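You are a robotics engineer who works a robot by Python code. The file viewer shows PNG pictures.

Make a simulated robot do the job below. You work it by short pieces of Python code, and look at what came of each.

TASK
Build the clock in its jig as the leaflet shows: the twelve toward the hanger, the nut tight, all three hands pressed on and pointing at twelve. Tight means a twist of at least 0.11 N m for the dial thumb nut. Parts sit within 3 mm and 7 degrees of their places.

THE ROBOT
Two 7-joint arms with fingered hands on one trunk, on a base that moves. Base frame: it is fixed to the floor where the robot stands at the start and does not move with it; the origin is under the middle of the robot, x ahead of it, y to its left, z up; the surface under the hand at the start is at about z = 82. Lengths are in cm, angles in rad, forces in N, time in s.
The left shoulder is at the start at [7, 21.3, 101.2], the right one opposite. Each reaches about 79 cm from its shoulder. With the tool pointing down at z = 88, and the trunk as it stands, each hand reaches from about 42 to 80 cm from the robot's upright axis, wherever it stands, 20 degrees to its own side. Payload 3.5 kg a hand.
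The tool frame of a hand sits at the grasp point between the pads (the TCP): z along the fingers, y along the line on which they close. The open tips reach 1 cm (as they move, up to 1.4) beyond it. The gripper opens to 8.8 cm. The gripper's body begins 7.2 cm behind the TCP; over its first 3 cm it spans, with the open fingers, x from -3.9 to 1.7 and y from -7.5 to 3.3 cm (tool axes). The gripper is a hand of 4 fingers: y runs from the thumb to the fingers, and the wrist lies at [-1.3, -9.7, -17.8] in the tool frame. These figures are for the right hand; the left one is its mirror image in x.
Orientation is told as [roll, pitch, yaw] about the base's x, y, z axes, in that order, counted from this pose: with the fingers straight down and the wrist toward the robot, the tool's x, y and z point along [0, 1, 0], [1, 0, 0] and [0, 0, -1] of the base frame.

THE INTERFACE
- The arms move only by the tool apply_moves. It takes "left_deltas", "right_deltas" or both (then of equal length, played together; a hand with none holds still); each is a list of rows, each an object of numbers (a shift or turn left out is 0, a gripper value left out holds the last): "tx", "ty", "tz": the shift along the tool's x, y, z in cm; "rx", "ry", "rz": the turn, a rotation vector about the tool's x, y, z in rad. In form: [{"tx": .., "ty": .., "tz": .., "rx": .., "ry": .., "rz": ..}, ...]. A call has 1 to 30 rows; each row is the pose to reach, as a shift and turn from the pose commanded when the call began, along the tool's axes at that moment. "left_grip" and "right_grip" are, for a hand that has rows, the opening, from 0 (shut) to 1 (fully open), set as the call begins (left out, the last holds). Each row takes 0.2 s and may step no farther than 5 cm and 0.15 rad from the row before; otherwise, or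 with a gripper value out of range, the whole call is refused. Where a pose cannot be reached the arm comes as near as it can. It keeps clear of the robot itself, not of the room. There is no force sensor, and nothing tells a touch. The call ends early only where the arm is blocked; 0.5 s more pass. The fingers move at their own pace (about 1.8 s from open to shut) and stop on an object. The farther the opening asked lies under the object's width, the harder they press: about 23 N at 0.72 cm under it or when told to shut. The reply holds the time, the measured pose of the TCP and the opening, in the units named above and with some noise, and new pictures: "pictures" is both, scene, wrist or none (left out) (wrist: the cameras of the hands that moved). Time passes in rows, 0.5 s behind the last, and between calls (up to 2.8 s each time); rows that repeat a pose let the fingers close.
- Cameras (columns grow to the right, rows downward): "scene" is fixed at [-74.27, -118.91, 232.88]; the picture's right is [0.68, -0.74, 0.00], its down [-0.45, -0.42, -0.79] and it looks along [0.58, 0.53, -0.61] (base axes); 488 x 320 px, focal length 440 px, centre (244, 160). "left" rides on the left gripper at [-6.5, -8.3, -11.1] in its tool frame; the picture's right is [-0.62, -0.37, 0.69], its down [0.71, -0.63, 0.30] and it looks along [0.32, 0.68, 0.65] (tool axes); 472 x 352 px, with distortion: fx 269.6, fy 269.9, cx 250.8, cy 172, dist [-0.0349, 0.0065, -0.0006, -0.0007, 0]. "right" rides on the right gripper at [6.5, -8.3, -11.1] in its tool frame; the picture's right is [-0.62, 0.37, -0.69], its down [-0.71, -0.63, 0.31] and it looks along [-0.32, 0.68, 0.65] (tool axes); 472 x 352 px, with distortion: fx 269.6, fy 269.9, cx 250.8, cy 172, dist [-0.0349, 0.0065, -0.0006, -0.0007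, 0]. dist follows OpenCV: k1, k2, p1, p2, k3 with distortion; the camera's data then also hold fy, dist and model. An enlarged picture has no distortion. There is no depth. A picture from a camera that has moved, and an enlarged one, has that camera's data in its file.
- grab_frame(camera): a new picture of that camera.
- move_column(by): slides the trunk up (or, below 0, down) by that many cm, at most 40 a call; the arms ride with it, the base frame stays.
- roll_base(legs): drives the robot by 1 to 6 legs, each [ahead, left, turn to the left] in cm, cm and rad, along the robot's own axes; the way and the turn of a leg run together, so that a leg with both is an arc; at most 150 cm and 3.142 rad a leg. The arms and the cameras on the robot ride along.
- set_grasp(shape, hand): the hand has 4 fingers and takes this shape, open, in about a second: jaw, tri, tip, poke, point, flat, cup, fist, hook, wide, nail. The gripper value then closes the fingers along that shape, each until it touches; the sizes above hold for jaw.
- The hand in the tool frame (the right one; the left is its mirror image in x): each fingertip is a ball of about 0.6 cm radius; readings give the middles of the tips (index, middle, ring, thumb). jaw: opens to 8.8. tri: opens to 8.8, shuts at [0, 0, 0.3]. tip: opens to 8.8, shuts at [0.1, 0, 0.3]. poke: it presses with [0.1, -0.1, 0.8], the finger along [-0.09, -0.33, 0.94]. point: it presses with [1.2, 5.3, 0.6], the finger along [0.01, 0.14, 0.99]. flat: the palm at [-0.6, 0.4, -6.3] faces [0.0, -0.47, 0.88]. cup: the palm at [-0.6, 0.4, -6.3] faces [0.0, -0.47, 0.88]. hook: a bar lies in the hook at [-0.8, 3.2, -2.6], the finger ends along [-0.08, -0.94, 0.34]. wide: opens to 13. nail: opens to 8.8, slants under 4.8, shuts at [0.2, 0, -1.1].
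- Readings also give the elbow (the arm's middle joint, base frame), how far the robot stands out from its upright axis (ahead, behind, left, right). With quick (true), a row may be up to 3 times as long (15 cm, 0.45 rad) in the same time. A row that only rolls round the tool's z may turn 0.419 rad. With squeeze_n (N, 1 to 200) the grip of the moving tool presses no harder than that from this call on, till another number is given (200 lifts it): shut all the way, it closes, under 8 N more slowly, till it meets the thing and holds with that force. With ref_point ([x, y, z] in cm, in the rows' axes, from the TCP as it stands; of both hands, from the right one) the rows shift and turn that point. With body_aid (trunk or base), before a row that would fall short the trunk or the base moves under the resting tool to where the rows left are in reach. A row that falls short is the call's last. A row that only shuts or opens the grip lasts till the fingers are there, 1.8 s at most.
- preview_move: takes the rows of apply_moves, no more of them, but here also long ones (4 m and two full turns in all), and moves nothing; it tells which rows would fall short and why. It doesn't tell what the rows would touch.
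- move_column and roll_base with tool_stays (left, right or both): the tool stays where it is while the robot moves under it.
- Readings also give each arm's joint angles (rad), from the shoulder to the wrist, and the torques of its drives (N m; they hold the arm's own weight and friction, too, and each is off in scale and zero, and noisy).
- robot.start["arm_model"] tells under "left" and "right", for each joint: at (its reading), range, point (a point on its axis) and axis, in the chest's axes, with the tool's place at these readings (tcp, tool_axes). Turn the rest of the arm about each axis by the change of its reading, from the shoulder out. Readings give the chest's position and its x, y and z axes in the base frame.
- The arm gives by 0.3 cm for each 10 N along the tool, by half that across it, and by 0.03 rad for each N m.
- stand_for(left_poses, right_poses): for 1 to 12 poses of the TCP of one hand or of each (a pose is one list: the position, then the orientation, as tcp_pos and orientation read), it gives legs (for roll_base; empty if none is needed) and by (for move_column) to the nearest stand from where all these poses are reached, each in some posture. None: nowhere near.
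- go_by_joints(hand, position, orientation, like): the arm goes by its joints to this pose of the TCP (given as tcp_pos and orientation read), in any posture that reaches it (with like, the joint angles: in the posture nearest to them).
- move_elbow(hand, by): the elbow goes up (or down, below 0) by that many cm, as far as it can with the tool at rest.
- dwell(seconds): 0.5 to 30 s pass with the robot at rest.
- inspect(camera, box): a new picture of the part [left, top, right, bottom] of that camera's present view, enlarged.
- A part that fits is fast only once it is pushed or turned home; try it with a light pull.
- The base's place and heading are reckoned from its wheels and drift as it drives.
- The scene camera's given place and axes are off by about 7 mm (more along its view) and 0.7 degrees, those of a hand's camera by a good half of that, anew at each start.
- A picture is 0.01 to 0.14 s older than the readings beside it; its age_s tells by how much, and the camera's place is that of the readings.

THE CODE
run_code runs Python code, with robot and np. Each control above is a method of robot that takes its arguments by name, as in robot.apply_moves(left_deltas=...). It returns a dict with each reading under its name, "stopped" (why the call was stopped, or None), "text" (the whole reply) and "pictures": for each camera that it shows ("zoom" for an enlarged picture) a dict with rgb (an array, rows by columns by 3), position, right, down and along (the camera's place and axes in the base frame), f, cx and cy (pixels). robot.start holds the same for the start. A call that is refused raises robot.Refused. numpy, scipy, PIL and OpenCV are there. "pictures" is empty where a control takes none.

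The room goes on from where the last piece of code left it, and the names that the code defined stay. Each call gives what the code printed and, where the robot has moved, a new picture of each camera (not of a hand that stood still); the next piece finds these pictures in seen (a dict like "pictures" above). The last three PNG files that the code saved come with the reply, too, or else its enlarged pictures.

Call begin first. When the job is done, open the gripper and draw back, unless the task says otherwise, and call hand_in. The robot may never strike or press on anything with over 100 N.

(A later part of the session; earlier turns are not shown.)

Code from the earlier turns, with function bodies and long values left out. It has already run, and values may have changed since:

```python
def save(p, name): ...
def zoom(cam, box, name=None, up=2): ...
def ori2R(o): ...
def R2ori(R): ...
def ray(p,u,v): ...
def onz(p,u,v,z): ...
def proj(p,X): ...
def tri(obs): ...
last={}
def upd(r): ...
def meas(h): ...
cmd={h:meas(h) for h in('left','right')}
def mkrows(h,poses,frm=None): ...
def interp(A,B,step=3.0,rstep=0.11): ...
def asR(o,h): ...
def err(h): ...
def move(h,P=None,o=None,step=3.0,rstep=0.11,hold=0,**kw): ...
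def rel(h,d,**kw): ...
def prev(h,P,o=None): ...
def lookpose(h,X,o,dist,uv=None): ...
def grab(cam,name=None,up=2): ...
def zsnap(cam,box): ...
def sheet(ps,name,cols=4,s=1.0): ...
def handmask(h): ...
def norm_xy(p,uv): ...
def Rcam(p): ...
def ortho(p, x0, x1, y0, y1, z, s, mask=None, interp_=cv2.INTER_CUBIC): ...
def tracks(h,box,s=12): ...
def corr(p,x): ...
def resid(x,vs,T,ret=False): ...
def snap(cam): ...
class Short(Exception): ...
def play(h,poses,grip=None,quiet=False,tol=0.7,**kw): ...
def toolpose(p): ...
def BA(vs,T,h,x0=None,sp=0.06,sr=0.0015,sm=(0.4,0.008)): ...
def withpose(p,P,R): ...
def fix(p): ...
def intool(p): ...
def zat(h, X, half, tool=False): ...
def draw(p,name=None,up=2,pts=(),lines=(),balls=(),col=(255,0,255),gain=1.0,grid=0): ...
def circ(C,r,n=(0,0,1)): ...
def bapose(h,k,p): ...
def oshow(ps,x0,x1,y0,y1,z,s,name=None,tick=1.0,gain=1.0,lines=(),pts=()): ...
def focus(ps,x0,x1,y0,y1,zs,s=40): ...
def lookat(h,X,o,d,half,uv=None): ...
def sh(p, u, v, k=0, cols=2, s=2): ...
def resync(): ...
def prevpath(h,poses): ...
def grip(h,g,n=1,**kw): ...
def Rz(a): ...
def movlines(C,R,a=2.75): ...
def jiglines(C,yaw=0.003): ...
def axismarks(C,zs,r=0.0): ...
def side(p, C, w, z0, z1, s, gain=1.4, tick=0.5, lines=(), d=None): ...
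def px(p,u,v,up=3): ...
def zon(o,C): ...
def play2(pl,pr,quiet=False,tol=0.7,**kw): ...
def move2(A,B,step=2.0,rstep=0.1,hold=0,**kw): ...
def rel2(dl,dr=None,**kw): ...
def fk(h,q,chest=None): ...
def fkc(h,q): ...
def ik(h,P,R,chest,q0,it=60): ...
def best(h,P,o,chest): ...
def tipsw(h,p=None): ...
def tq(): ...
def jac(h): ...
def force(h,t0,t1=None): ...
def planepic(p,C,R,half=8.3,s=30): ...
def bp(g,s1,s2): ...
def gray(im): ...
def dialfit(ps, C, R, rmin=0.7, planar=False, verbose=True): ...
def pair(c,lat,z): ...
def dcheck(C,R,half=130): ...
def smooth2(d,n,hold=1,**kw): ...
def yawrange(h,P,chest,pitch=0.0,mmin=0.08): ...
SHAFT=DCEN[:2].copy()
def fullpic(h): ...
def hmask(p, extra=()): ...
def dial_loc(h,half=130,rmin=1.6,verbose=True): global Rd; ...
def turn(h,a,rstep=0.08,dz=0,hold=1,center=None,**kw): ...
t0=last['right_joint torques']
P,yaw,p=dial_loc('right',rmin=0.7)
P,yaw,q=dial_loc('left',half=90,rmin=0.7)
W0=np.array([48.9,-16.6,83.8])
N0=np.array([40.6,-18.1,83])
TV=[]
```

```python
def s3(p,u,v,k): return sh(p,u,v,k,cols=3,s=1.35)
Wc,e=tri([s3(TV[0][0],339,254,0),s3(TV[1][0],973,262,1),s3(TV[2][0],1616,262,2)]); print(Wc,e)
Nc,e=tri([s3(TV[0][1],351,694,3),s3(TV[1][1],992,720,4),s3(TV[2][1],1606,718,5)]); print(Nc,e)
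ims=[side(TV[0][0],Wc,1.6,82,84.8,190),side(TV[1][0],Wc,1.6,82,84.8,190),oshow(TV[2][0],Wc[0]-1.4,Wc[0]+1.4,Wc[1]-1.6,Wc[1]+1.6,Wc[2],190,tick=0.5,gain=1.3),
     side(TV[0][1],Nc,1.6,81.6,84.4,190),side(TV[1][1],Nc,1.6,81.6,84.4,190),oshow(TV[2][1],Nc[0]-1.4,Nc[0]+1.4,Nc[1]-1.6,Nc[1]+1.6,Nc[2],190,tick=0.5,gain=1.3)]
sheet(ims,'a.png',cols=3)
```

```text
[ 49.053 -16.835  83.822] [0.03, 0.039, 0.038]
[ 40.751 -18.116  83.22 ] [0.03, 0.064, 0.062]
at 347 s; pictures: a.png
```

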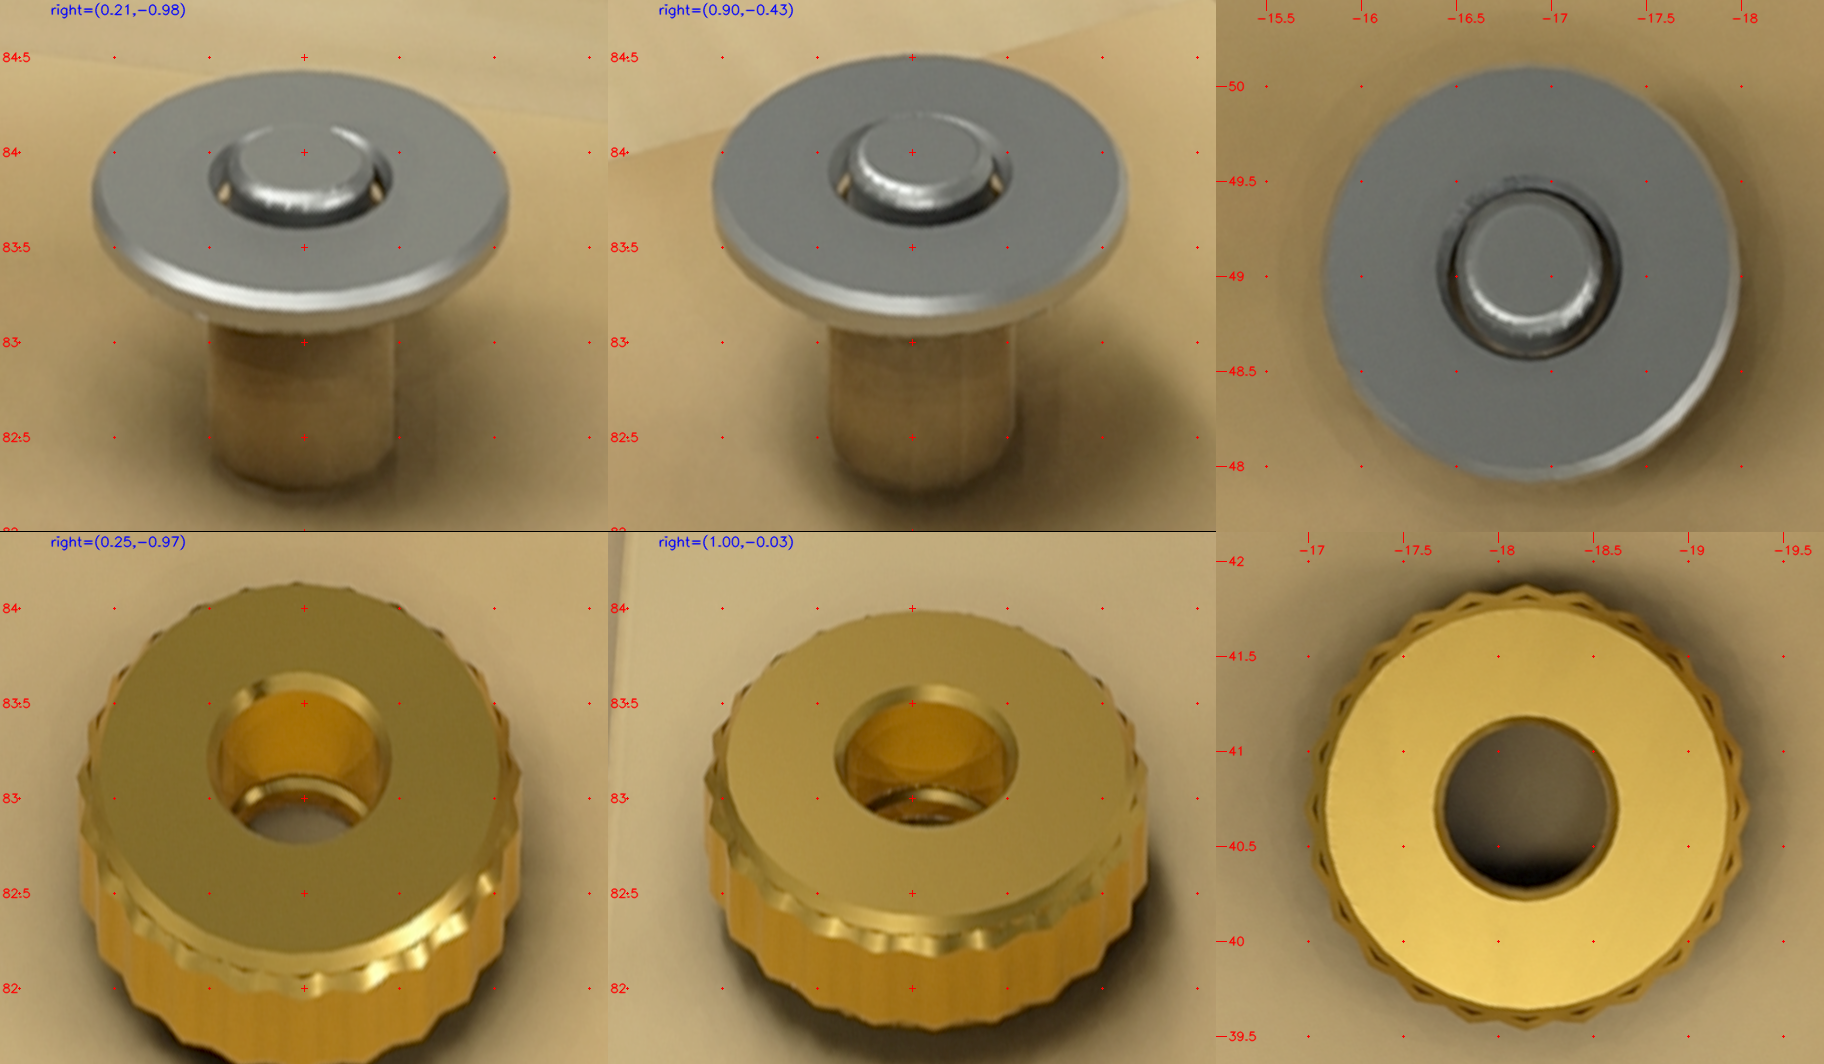

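```python
ER=np.array([0.0,-0.17,-0.11]); oW=[0,0,0.35]
upd(robot.set_grasp(shape='tri',hand='right'))
move('right',np.r_[Wc[:2],90]-ER,oW,step=2,grip=0.4,squeeze_n=5,hold=2)
move('right',np.r_[Wc[:2],85.3]-ER,oW,step=0.8,hold=2)
def both(X,hr=45,hl=40): return zat('right',X,hr),zat('left',X,hl)
a,b=both(Wc+[0,0,0.5],55); print(last['right_fingertips'])
Ls=[circ(Wc,1.1),circ(Wc,0.485)]
sheet([draw(p,gain=1.3,lines=Ls,balls=[(t,0.6) for t in tipsw('right',a)[[0,1,3]]]) for p in(a,b)],'a.png',cols=2)
```

```text
right at [49.1, -16.84, 89.99] [0.002, -0.003, 0.345] open 3.54 err [ 0.047 -0.175 -0.12 ] [ 0.003 -0.002 -0.005]
right at [49.18, -16.79, 85.19] [0.004, -0.001, 0.345] open 3.54 err [ 0.127 -0.125 -0.22 ] [ 0.004  0.    -0.005]
[[0.68, 2.19, 0.26], [-0.79, 2.29, 0.32], [-2.17, -0.53, -4.56], [0.01, -2.36, 0.14]]
at 352 s; pictures: scene, right, a.png
```

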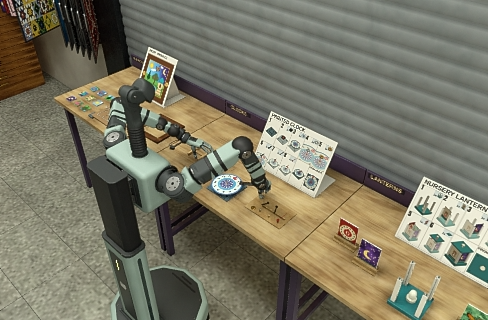

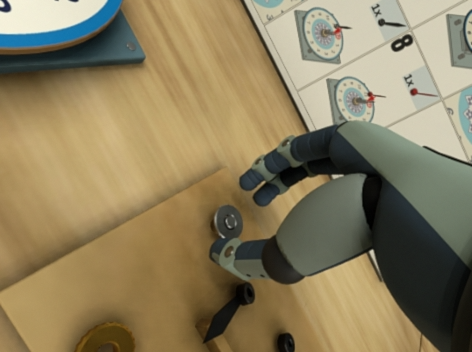

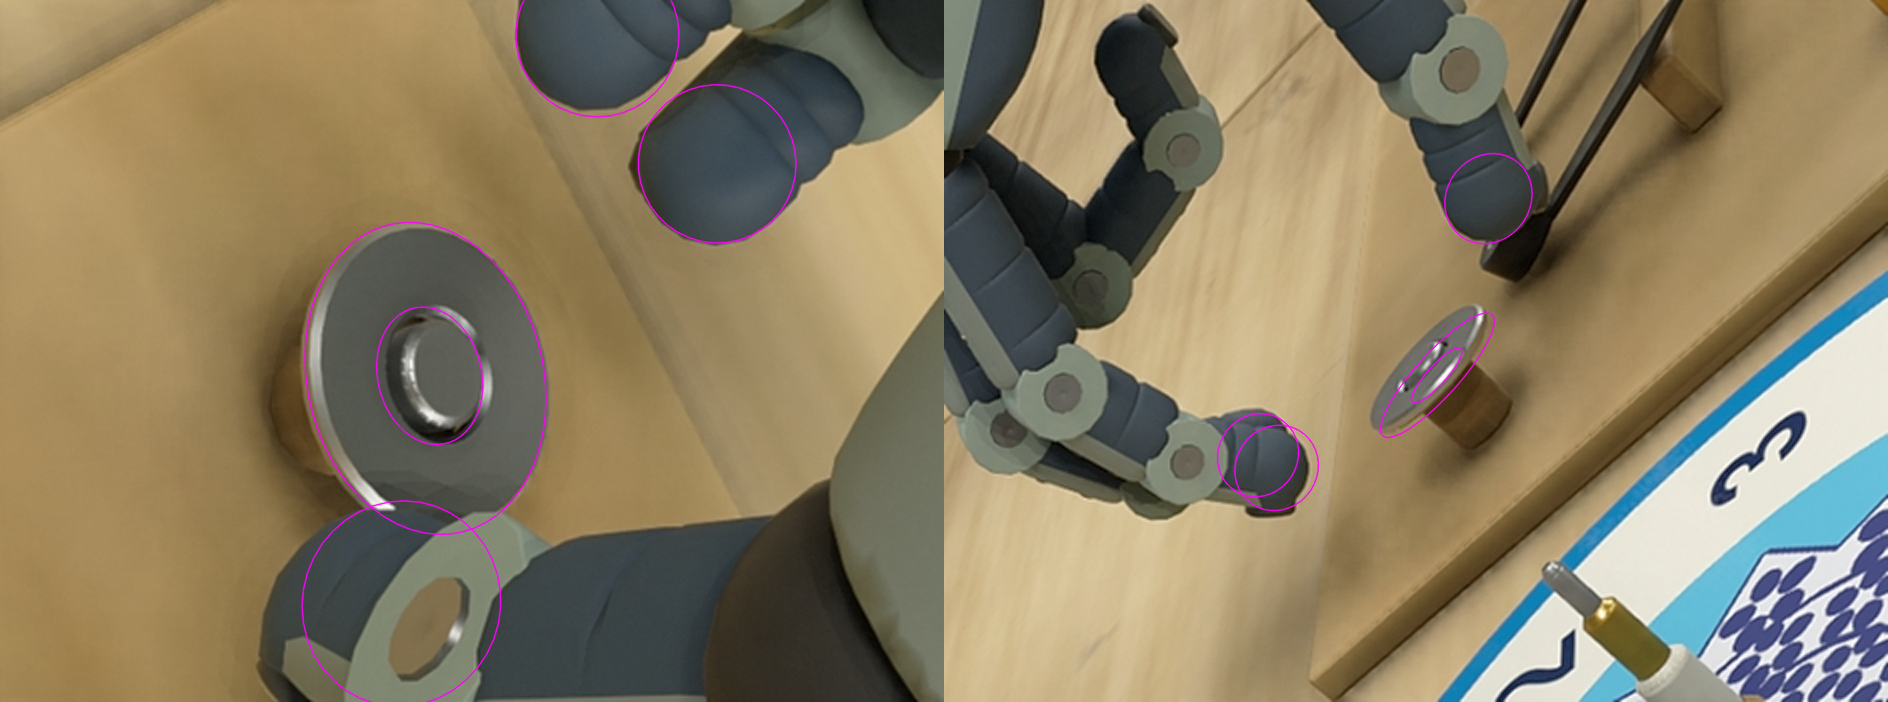

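```python
P,R=a['tool']; wc=onz(*sh(a,434,376,0),Wc[2]); print(P,wc)
tgt=wc+[0,0,-0.09+0.31]-R[:,1]*0.06
rel('right',tgt-P,step=0.3,hold=2)
grip('right',0.3,2)
a,b=both(Wc,45); ims=[draw(p,gain=1.3) for p in(a,b)]
grip('right',0.0,4,squeeze_n=4); upd(robot.dwell(seconds=1)); print(last['right_opening'],last['right_fingertips'])
a,b=both(Wc,45); ims+=[draw(p,gain=1.3) for p in(a,b)]
sheet(ims,'a.png',cols=2)
```

```text
[ 49.22  -16.711  85.176] [ 49.078 -16.859  83.822]
right at [48.83, -16.83, 84.12] [0.002, -0.001, 0.345] open 3.54 err [-0.024  0.003 -0.155] [ 0.002 -0.    -0.005]
1.51 [[0.83, 1.26, 0.42], [-0.65, 1.37, 0.3], [-2.07, -0.5, -5.07], [-0.07, -1.48, 0.2]]
at 357 s; pictures: scene, right, a.png
```

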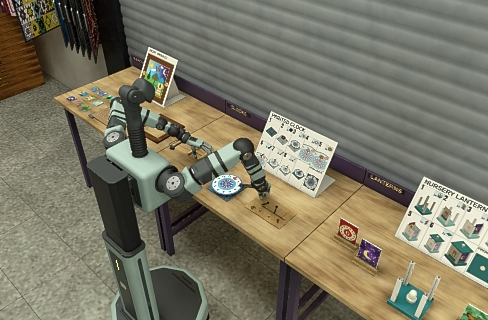

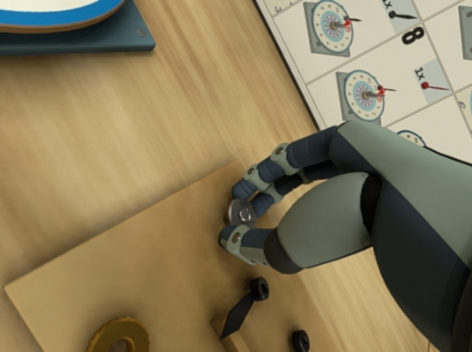

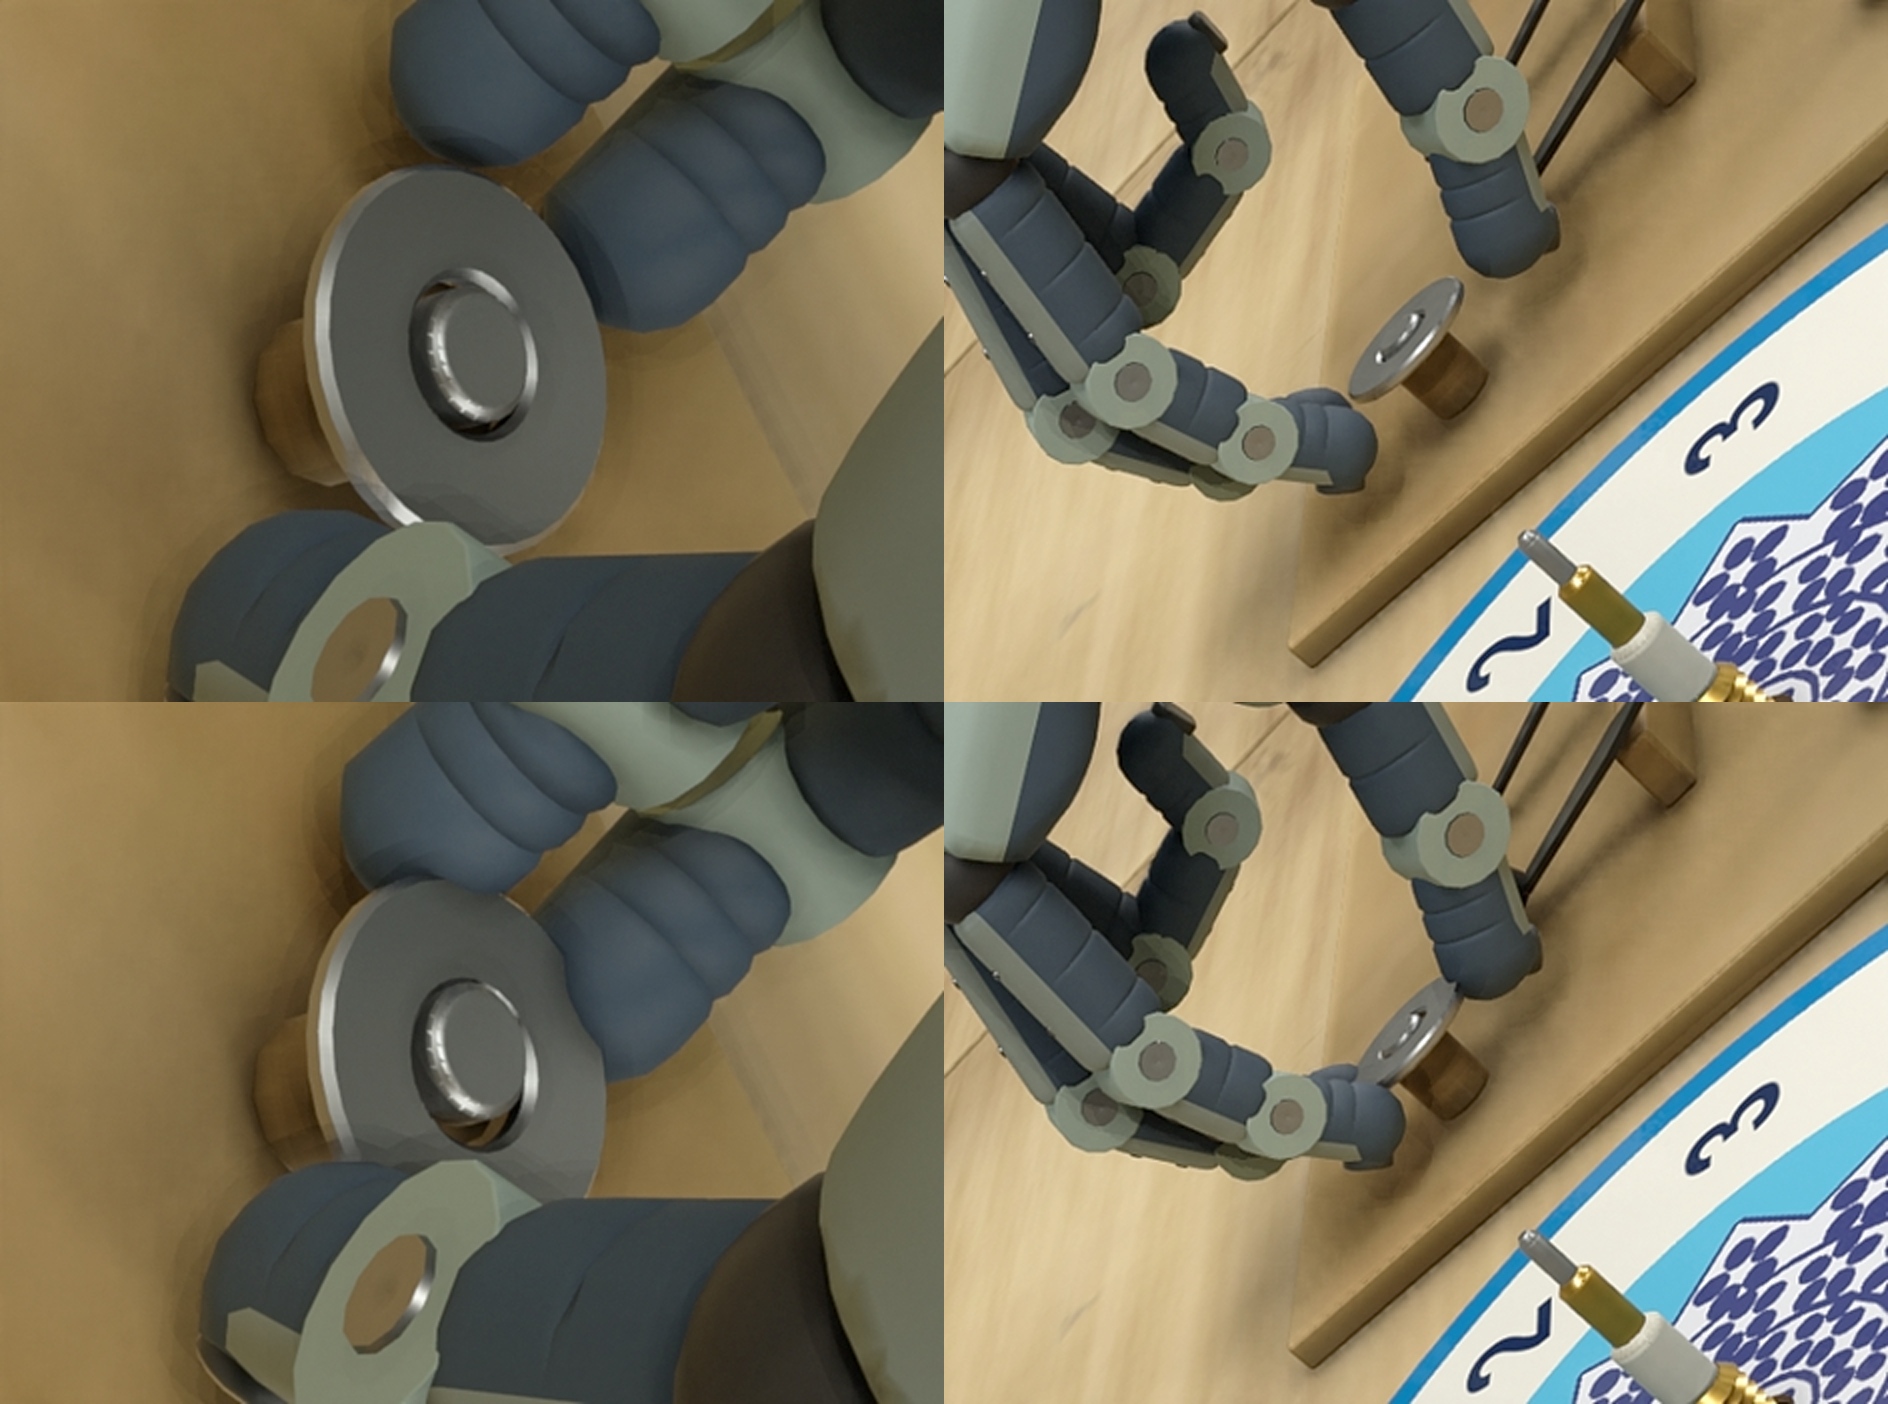

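```python
rel('right',cmd['right'][1][:,1]*0.07,quiet=True)
rel('right',[0,0,0.8],step=0.15,hold=1); print(last['right_fingertips'])
a,b=both(Wc+[0,0,0.8],45); ims=[draw(p,gain=1.3) for p in(a,b)]
move('right',np.r_[Wc[:2],90.5]-ER,step=1,quiet=True)
move('right',np.r_[SHAFT,90.5]-ER,step=1.5,quiet=True)
move('right',np.r_[SHAFT,88.9]-ER,step=0.5,hold=2)
a,b=both(np.r_[SHAFT,88.0],45); ims+=[draw(p,gain=1.3) for p in(a,b)]
sheet(ims,'a.png',cols=2)
```

```text
right at [49.03, -16.93, 84.94] [0.003, -0.003, 0.343] open 1.52 err [ 0.11  -0.121 -0.135] [ 0.004 -0.002 -0.007]
[[0.83, 1.26, 0.42], [-0.68, 1.32, 0.27], [-2.06, -0.55, -5.2], [-0.05, -1.48, 0.17]]
right at [43.05, 2.16, 88.93] [0.003, -0.003, 0.343] open 1.52 err [ 0.13 -0.09 -0.08] [ 0.004 -0.002 -0.007]
at 366 s; pictures: scene, right, a.png
```

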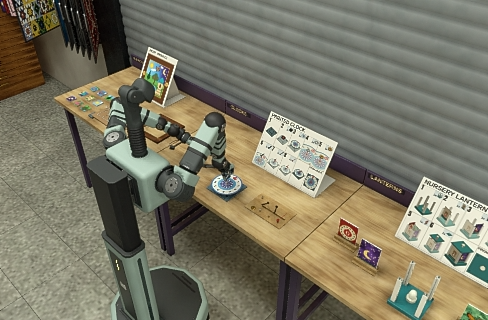

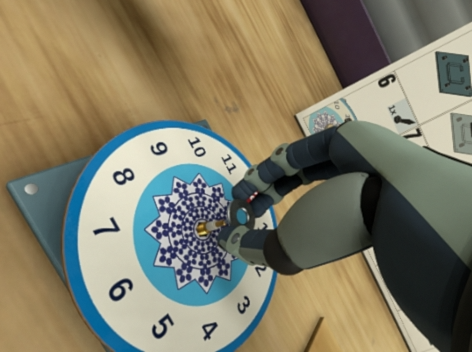

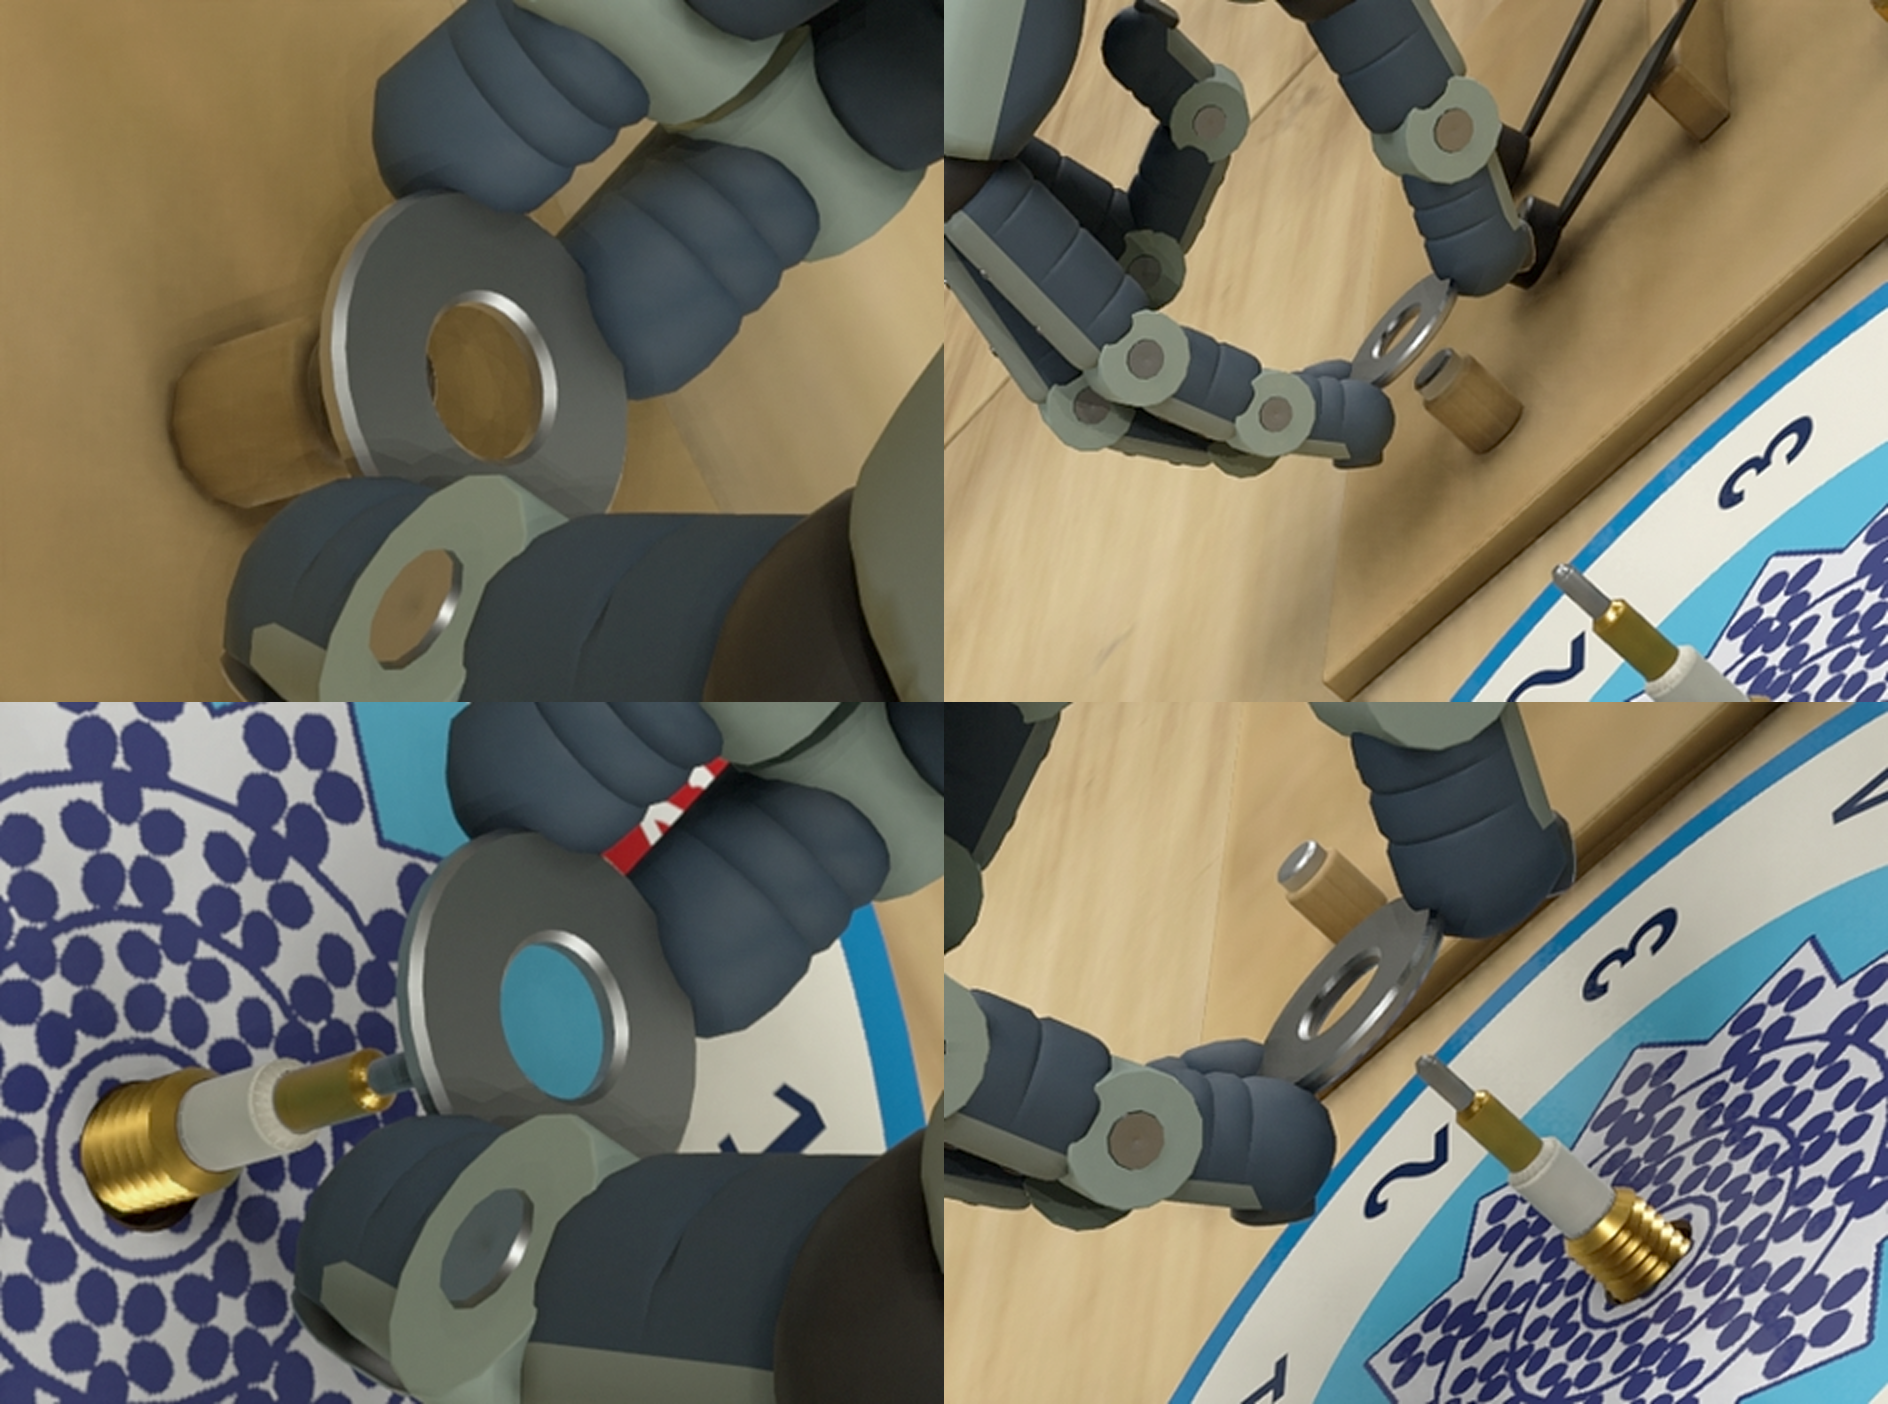

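```python
hc,e1=tri([sh(a,564,1014,2),sh(b,1338,997,3)]); gt,e2=tri([sh(a,377,1077,2),sh(b,1468,1099,3)]); print(hc,gt,e1,e2,gt-hc)
WT=a['tool'][1].T@(hc-a['tool'][0]); print('washer in tool',WT)
rel('right',np.r_[(gt-hc)[:2],0],quiet=True)
rel('right',[0,0,86.1-hc[2]],step=0.3,hold=2)
a,b=both(np.r_[SHAFT,86.3],42)
sheet([draw(p,gain=1.3) for p in(a,b)],'a.png',cols=2)
```

```text
[43.005  2.159 88.819] [42.906  2.14  87.264] [0.033, 0.033] [0.026, 0.026] [-0.099 -0.019 -1.555]
washer in tool [ 0.001 -0.071  0.102]
right at [43.05, 2.13, 86.24] [0.003, -0.003, 0.343] open 1.52 err [ 0.229 -0.101 -0.051] [ 0.004 -0.002 -0.007]
at 369 s; pictures: scene, right, a.png
```

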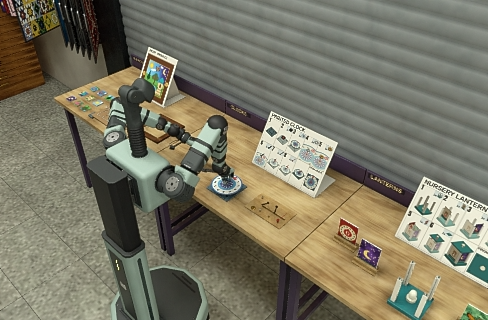

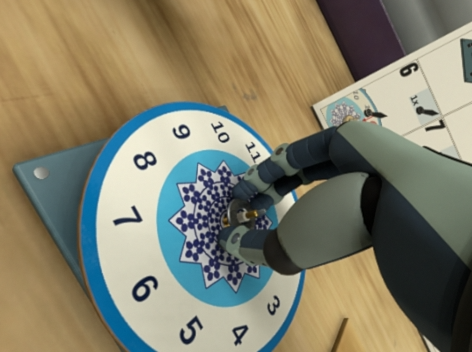

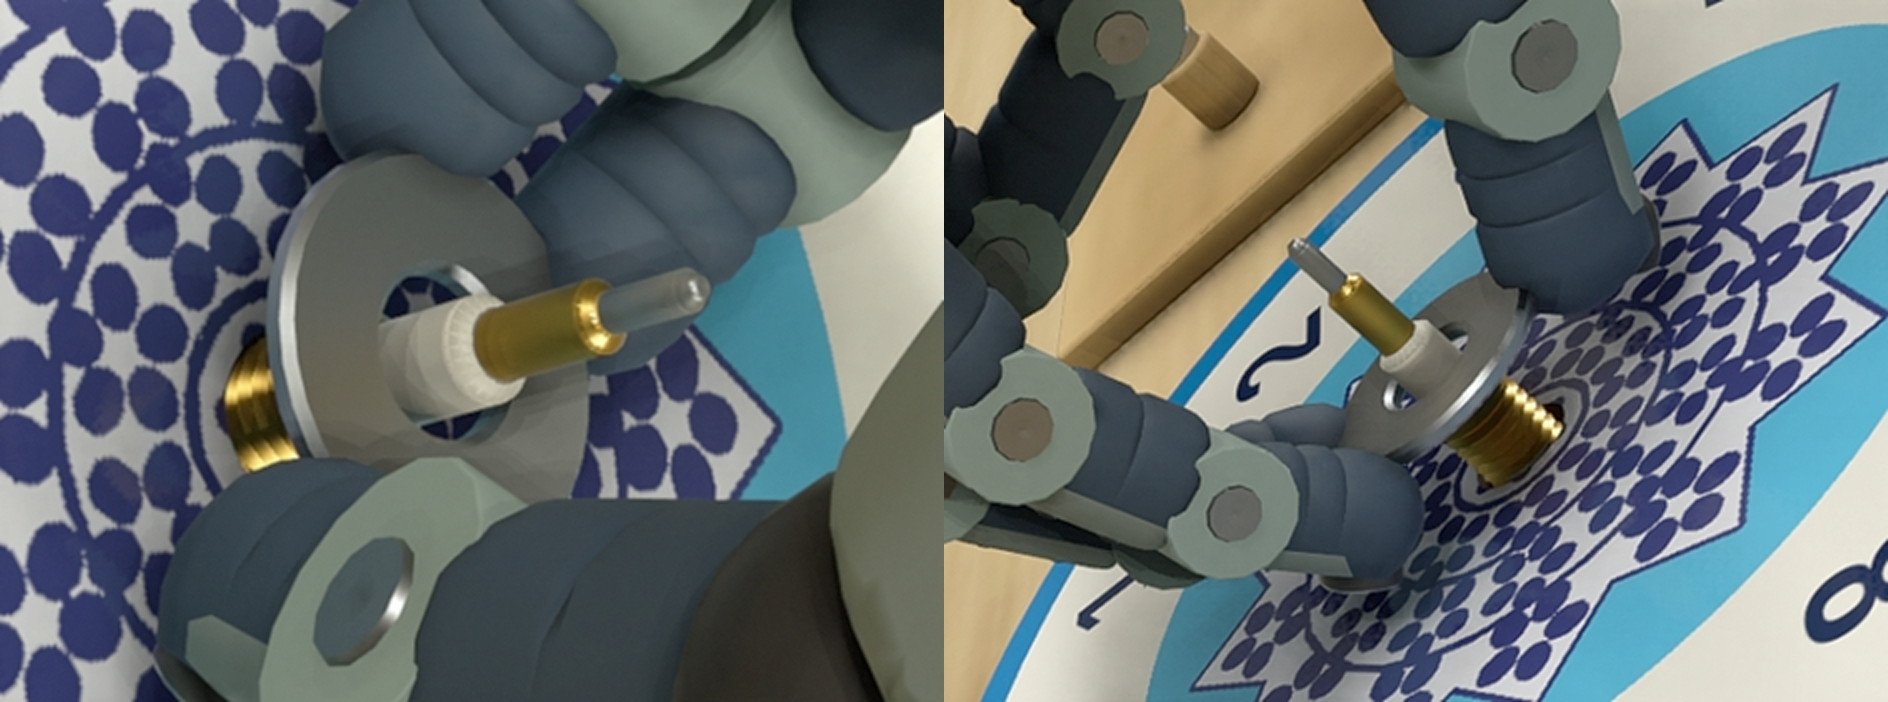

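```python
rel('right',[0,0,-0.35],step=0.1,hold=1)
grip('right',0.42,3)
rel('right',[0,0,4],step=0.5,hold=1)
a,b=both(np.r_[SHAFT,85.5],42)
Ls=[circ([*SHAFT,85.02],1.1)]
sheet([draw(p,gain=1.3,lines=Ls) for p in(a,b)],'a.png',cols=2)
```

```text
right at [42.91, 2.17, 85.89] [0.003, -0.005, 0.343] open 1.54 err [ 0.089 -0.061 -0.051] [ 0.005 -0.004 -0.007]
right at [42.88, 2.23, 89.86] [0.003, -0.003, 0.343] open 3.73 err [ 0.059 -0.001 -0.081] [ 0.004 -0.002 -0.007]
at 374 s; pictures: scene, right, a.png
```

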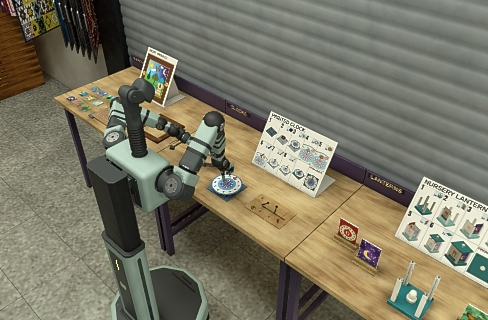

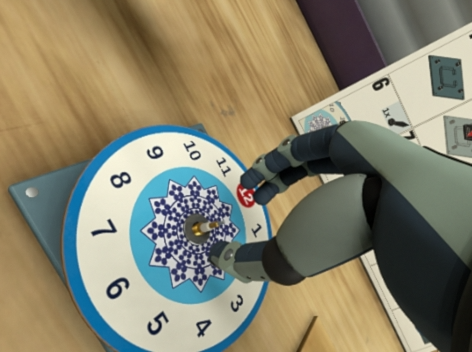

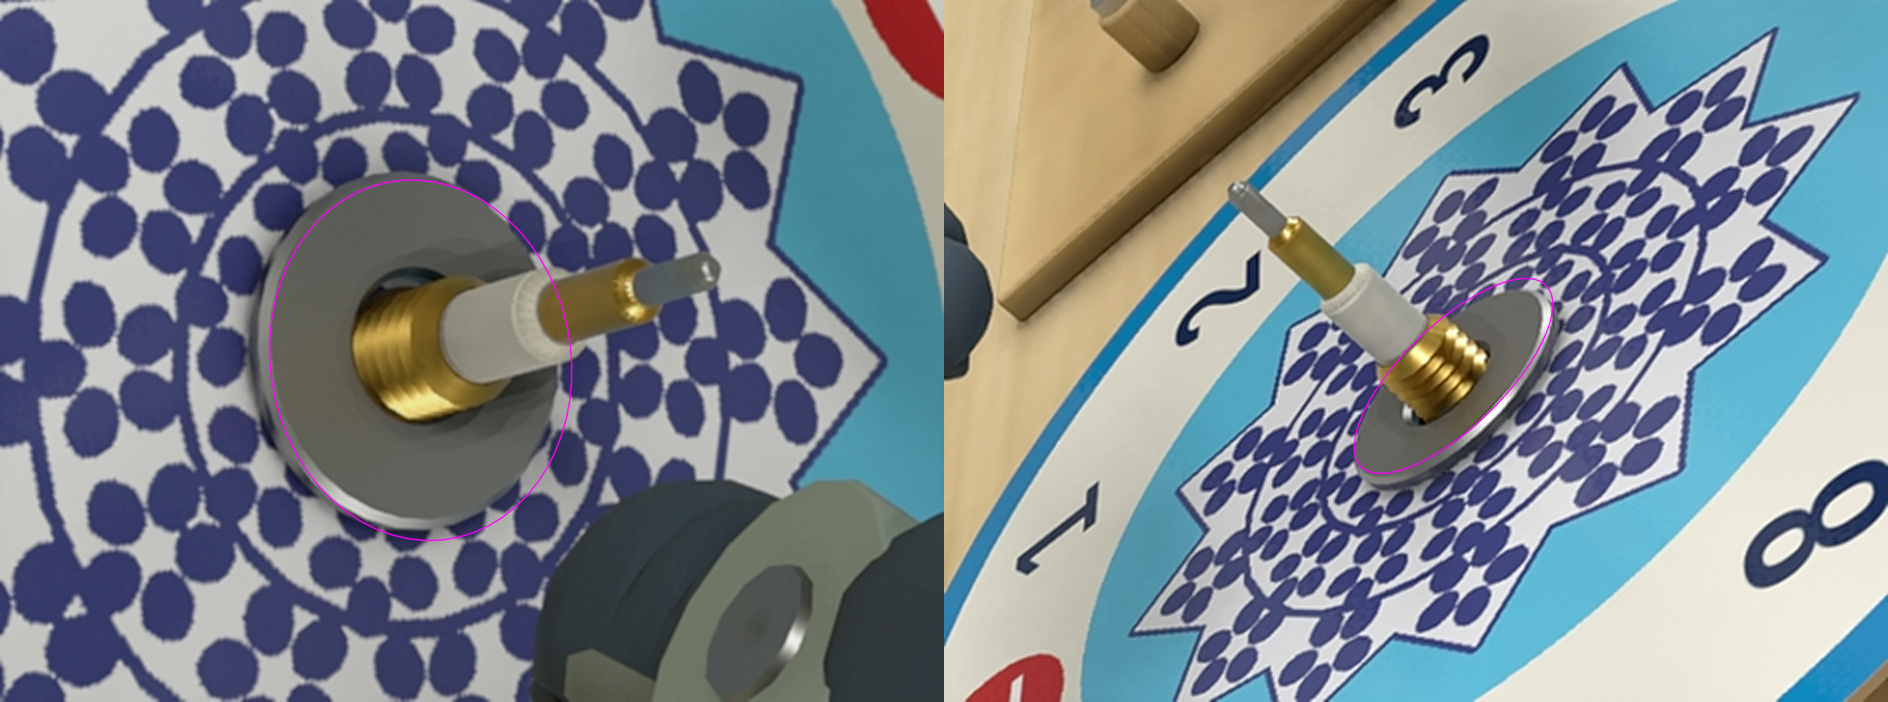

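```python
ER=np.array([0.1,-0.1,-0.11]); oN=[0,0,0.6]
rel('right',[0,0,1.5],quiet=True)
move('right',np.r_[Nc[:2],91]-ER,oN,step=2,grip=0.4,quiet=True)
move('right',np.r_[Nc[:2],84.9]-ER,oN,step=0.8,hold=2)
a,b=both(Nc+[0,0,0.3],55); print(last['right_fingertips'],a['tool'][0])
Ls=[circ(Nc,1.05),circ(Nc,0.485)]
sheet([draw(p,gain=1.3,lines=Ls,balls=[(t,0.6) for t in tipsw('right',a)[[0,1,3]]]) for p in(a,b)],'a.png',cols=2)
```

```text
right at [40.75, -18.21, 84.84] [0.002, -0.005, 0.596] open 3.6 err [ 0.099 -0.194 -0.17 ] [ 0.004 -0.003 -0.004]
[[0.73, 2.35, 0.31], [-0.72, 2.33, 0.38], [-2.11, -0.52, -4.72], [0.04, -2.46, 0.18]] [ 40.766 -18.16   84.812]
at 380 s; pictures: scene, right, a.png
```

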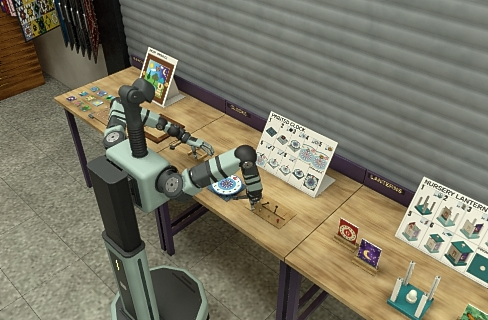

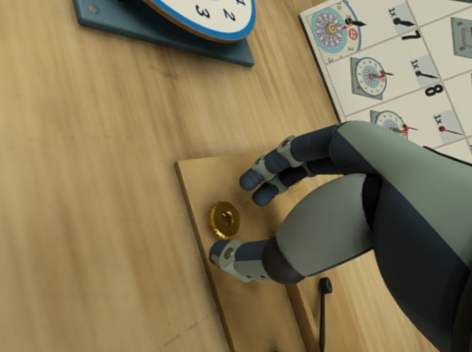

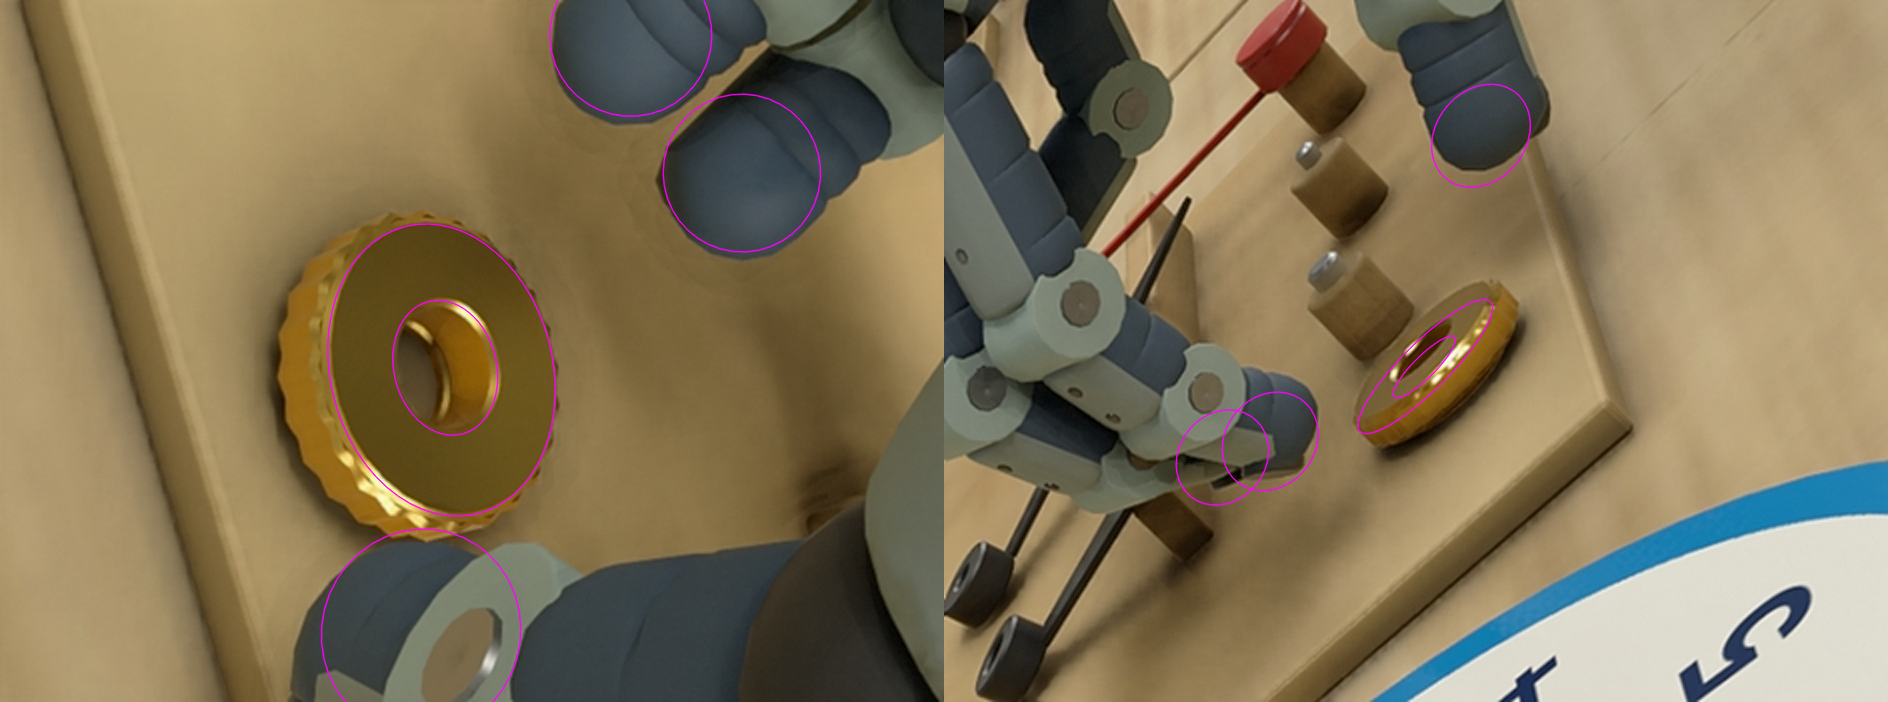

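```python
P,R=a['tool']; tgt=np.r_[Nc[:2],83.45]+R[:,1]*0.05
t0=last['right_joint torques']
rel('right',tgt-P,step=0.25,hold=2); print(force('right',t0))
grip('right',0.3,2)
grip('right',0.0,4,squeeze_n=6); upd(robot.dwell(seconds=1)); print(last['right_opening'],last['right_fingertips'])
a,b=both(Nc,45); ims=[draw(p,gain=1.3) for p in(a,b)]
rel('right',[0,0,1.5],step=0.25,hold=1); print(last['right_fingertips'])
a,b=both(Nc+[0,0,1.5],45); ims+=[draw(p,gain=1.3) for p in(a,b)]
sheet(ims,'a.png',cols=2)
```

```text
right at [40.71, -18.01, 83.59] [0.004, -0.005, 0.596] open 3.6 err [ 0.033 -0.065 -0.058] [ 0.006 -0.002 -0.004]
[ 1.063  0.384 -2.101]
1.65 [[0.76, 1.35, 0.32], [-0.78, 1.38, 0.21], [-2.07, -0.38, -5.51], [0.03, -1.51, 0.25]]
right at [40.67, -17.98, 85.16] [0.004, -0.003, 0.596] open 1.26 err [-0.007 -0.035  0.012] [ 0.005 -0.    -0.004]
[[0.71, 1.08, 0.34], [-0.75, 1.09, 0.36], [-2.07, -0.38, -5.51], [-0.05, -1.22, 0.18]]
at 387 s; pictures: scene, right, a.png
```

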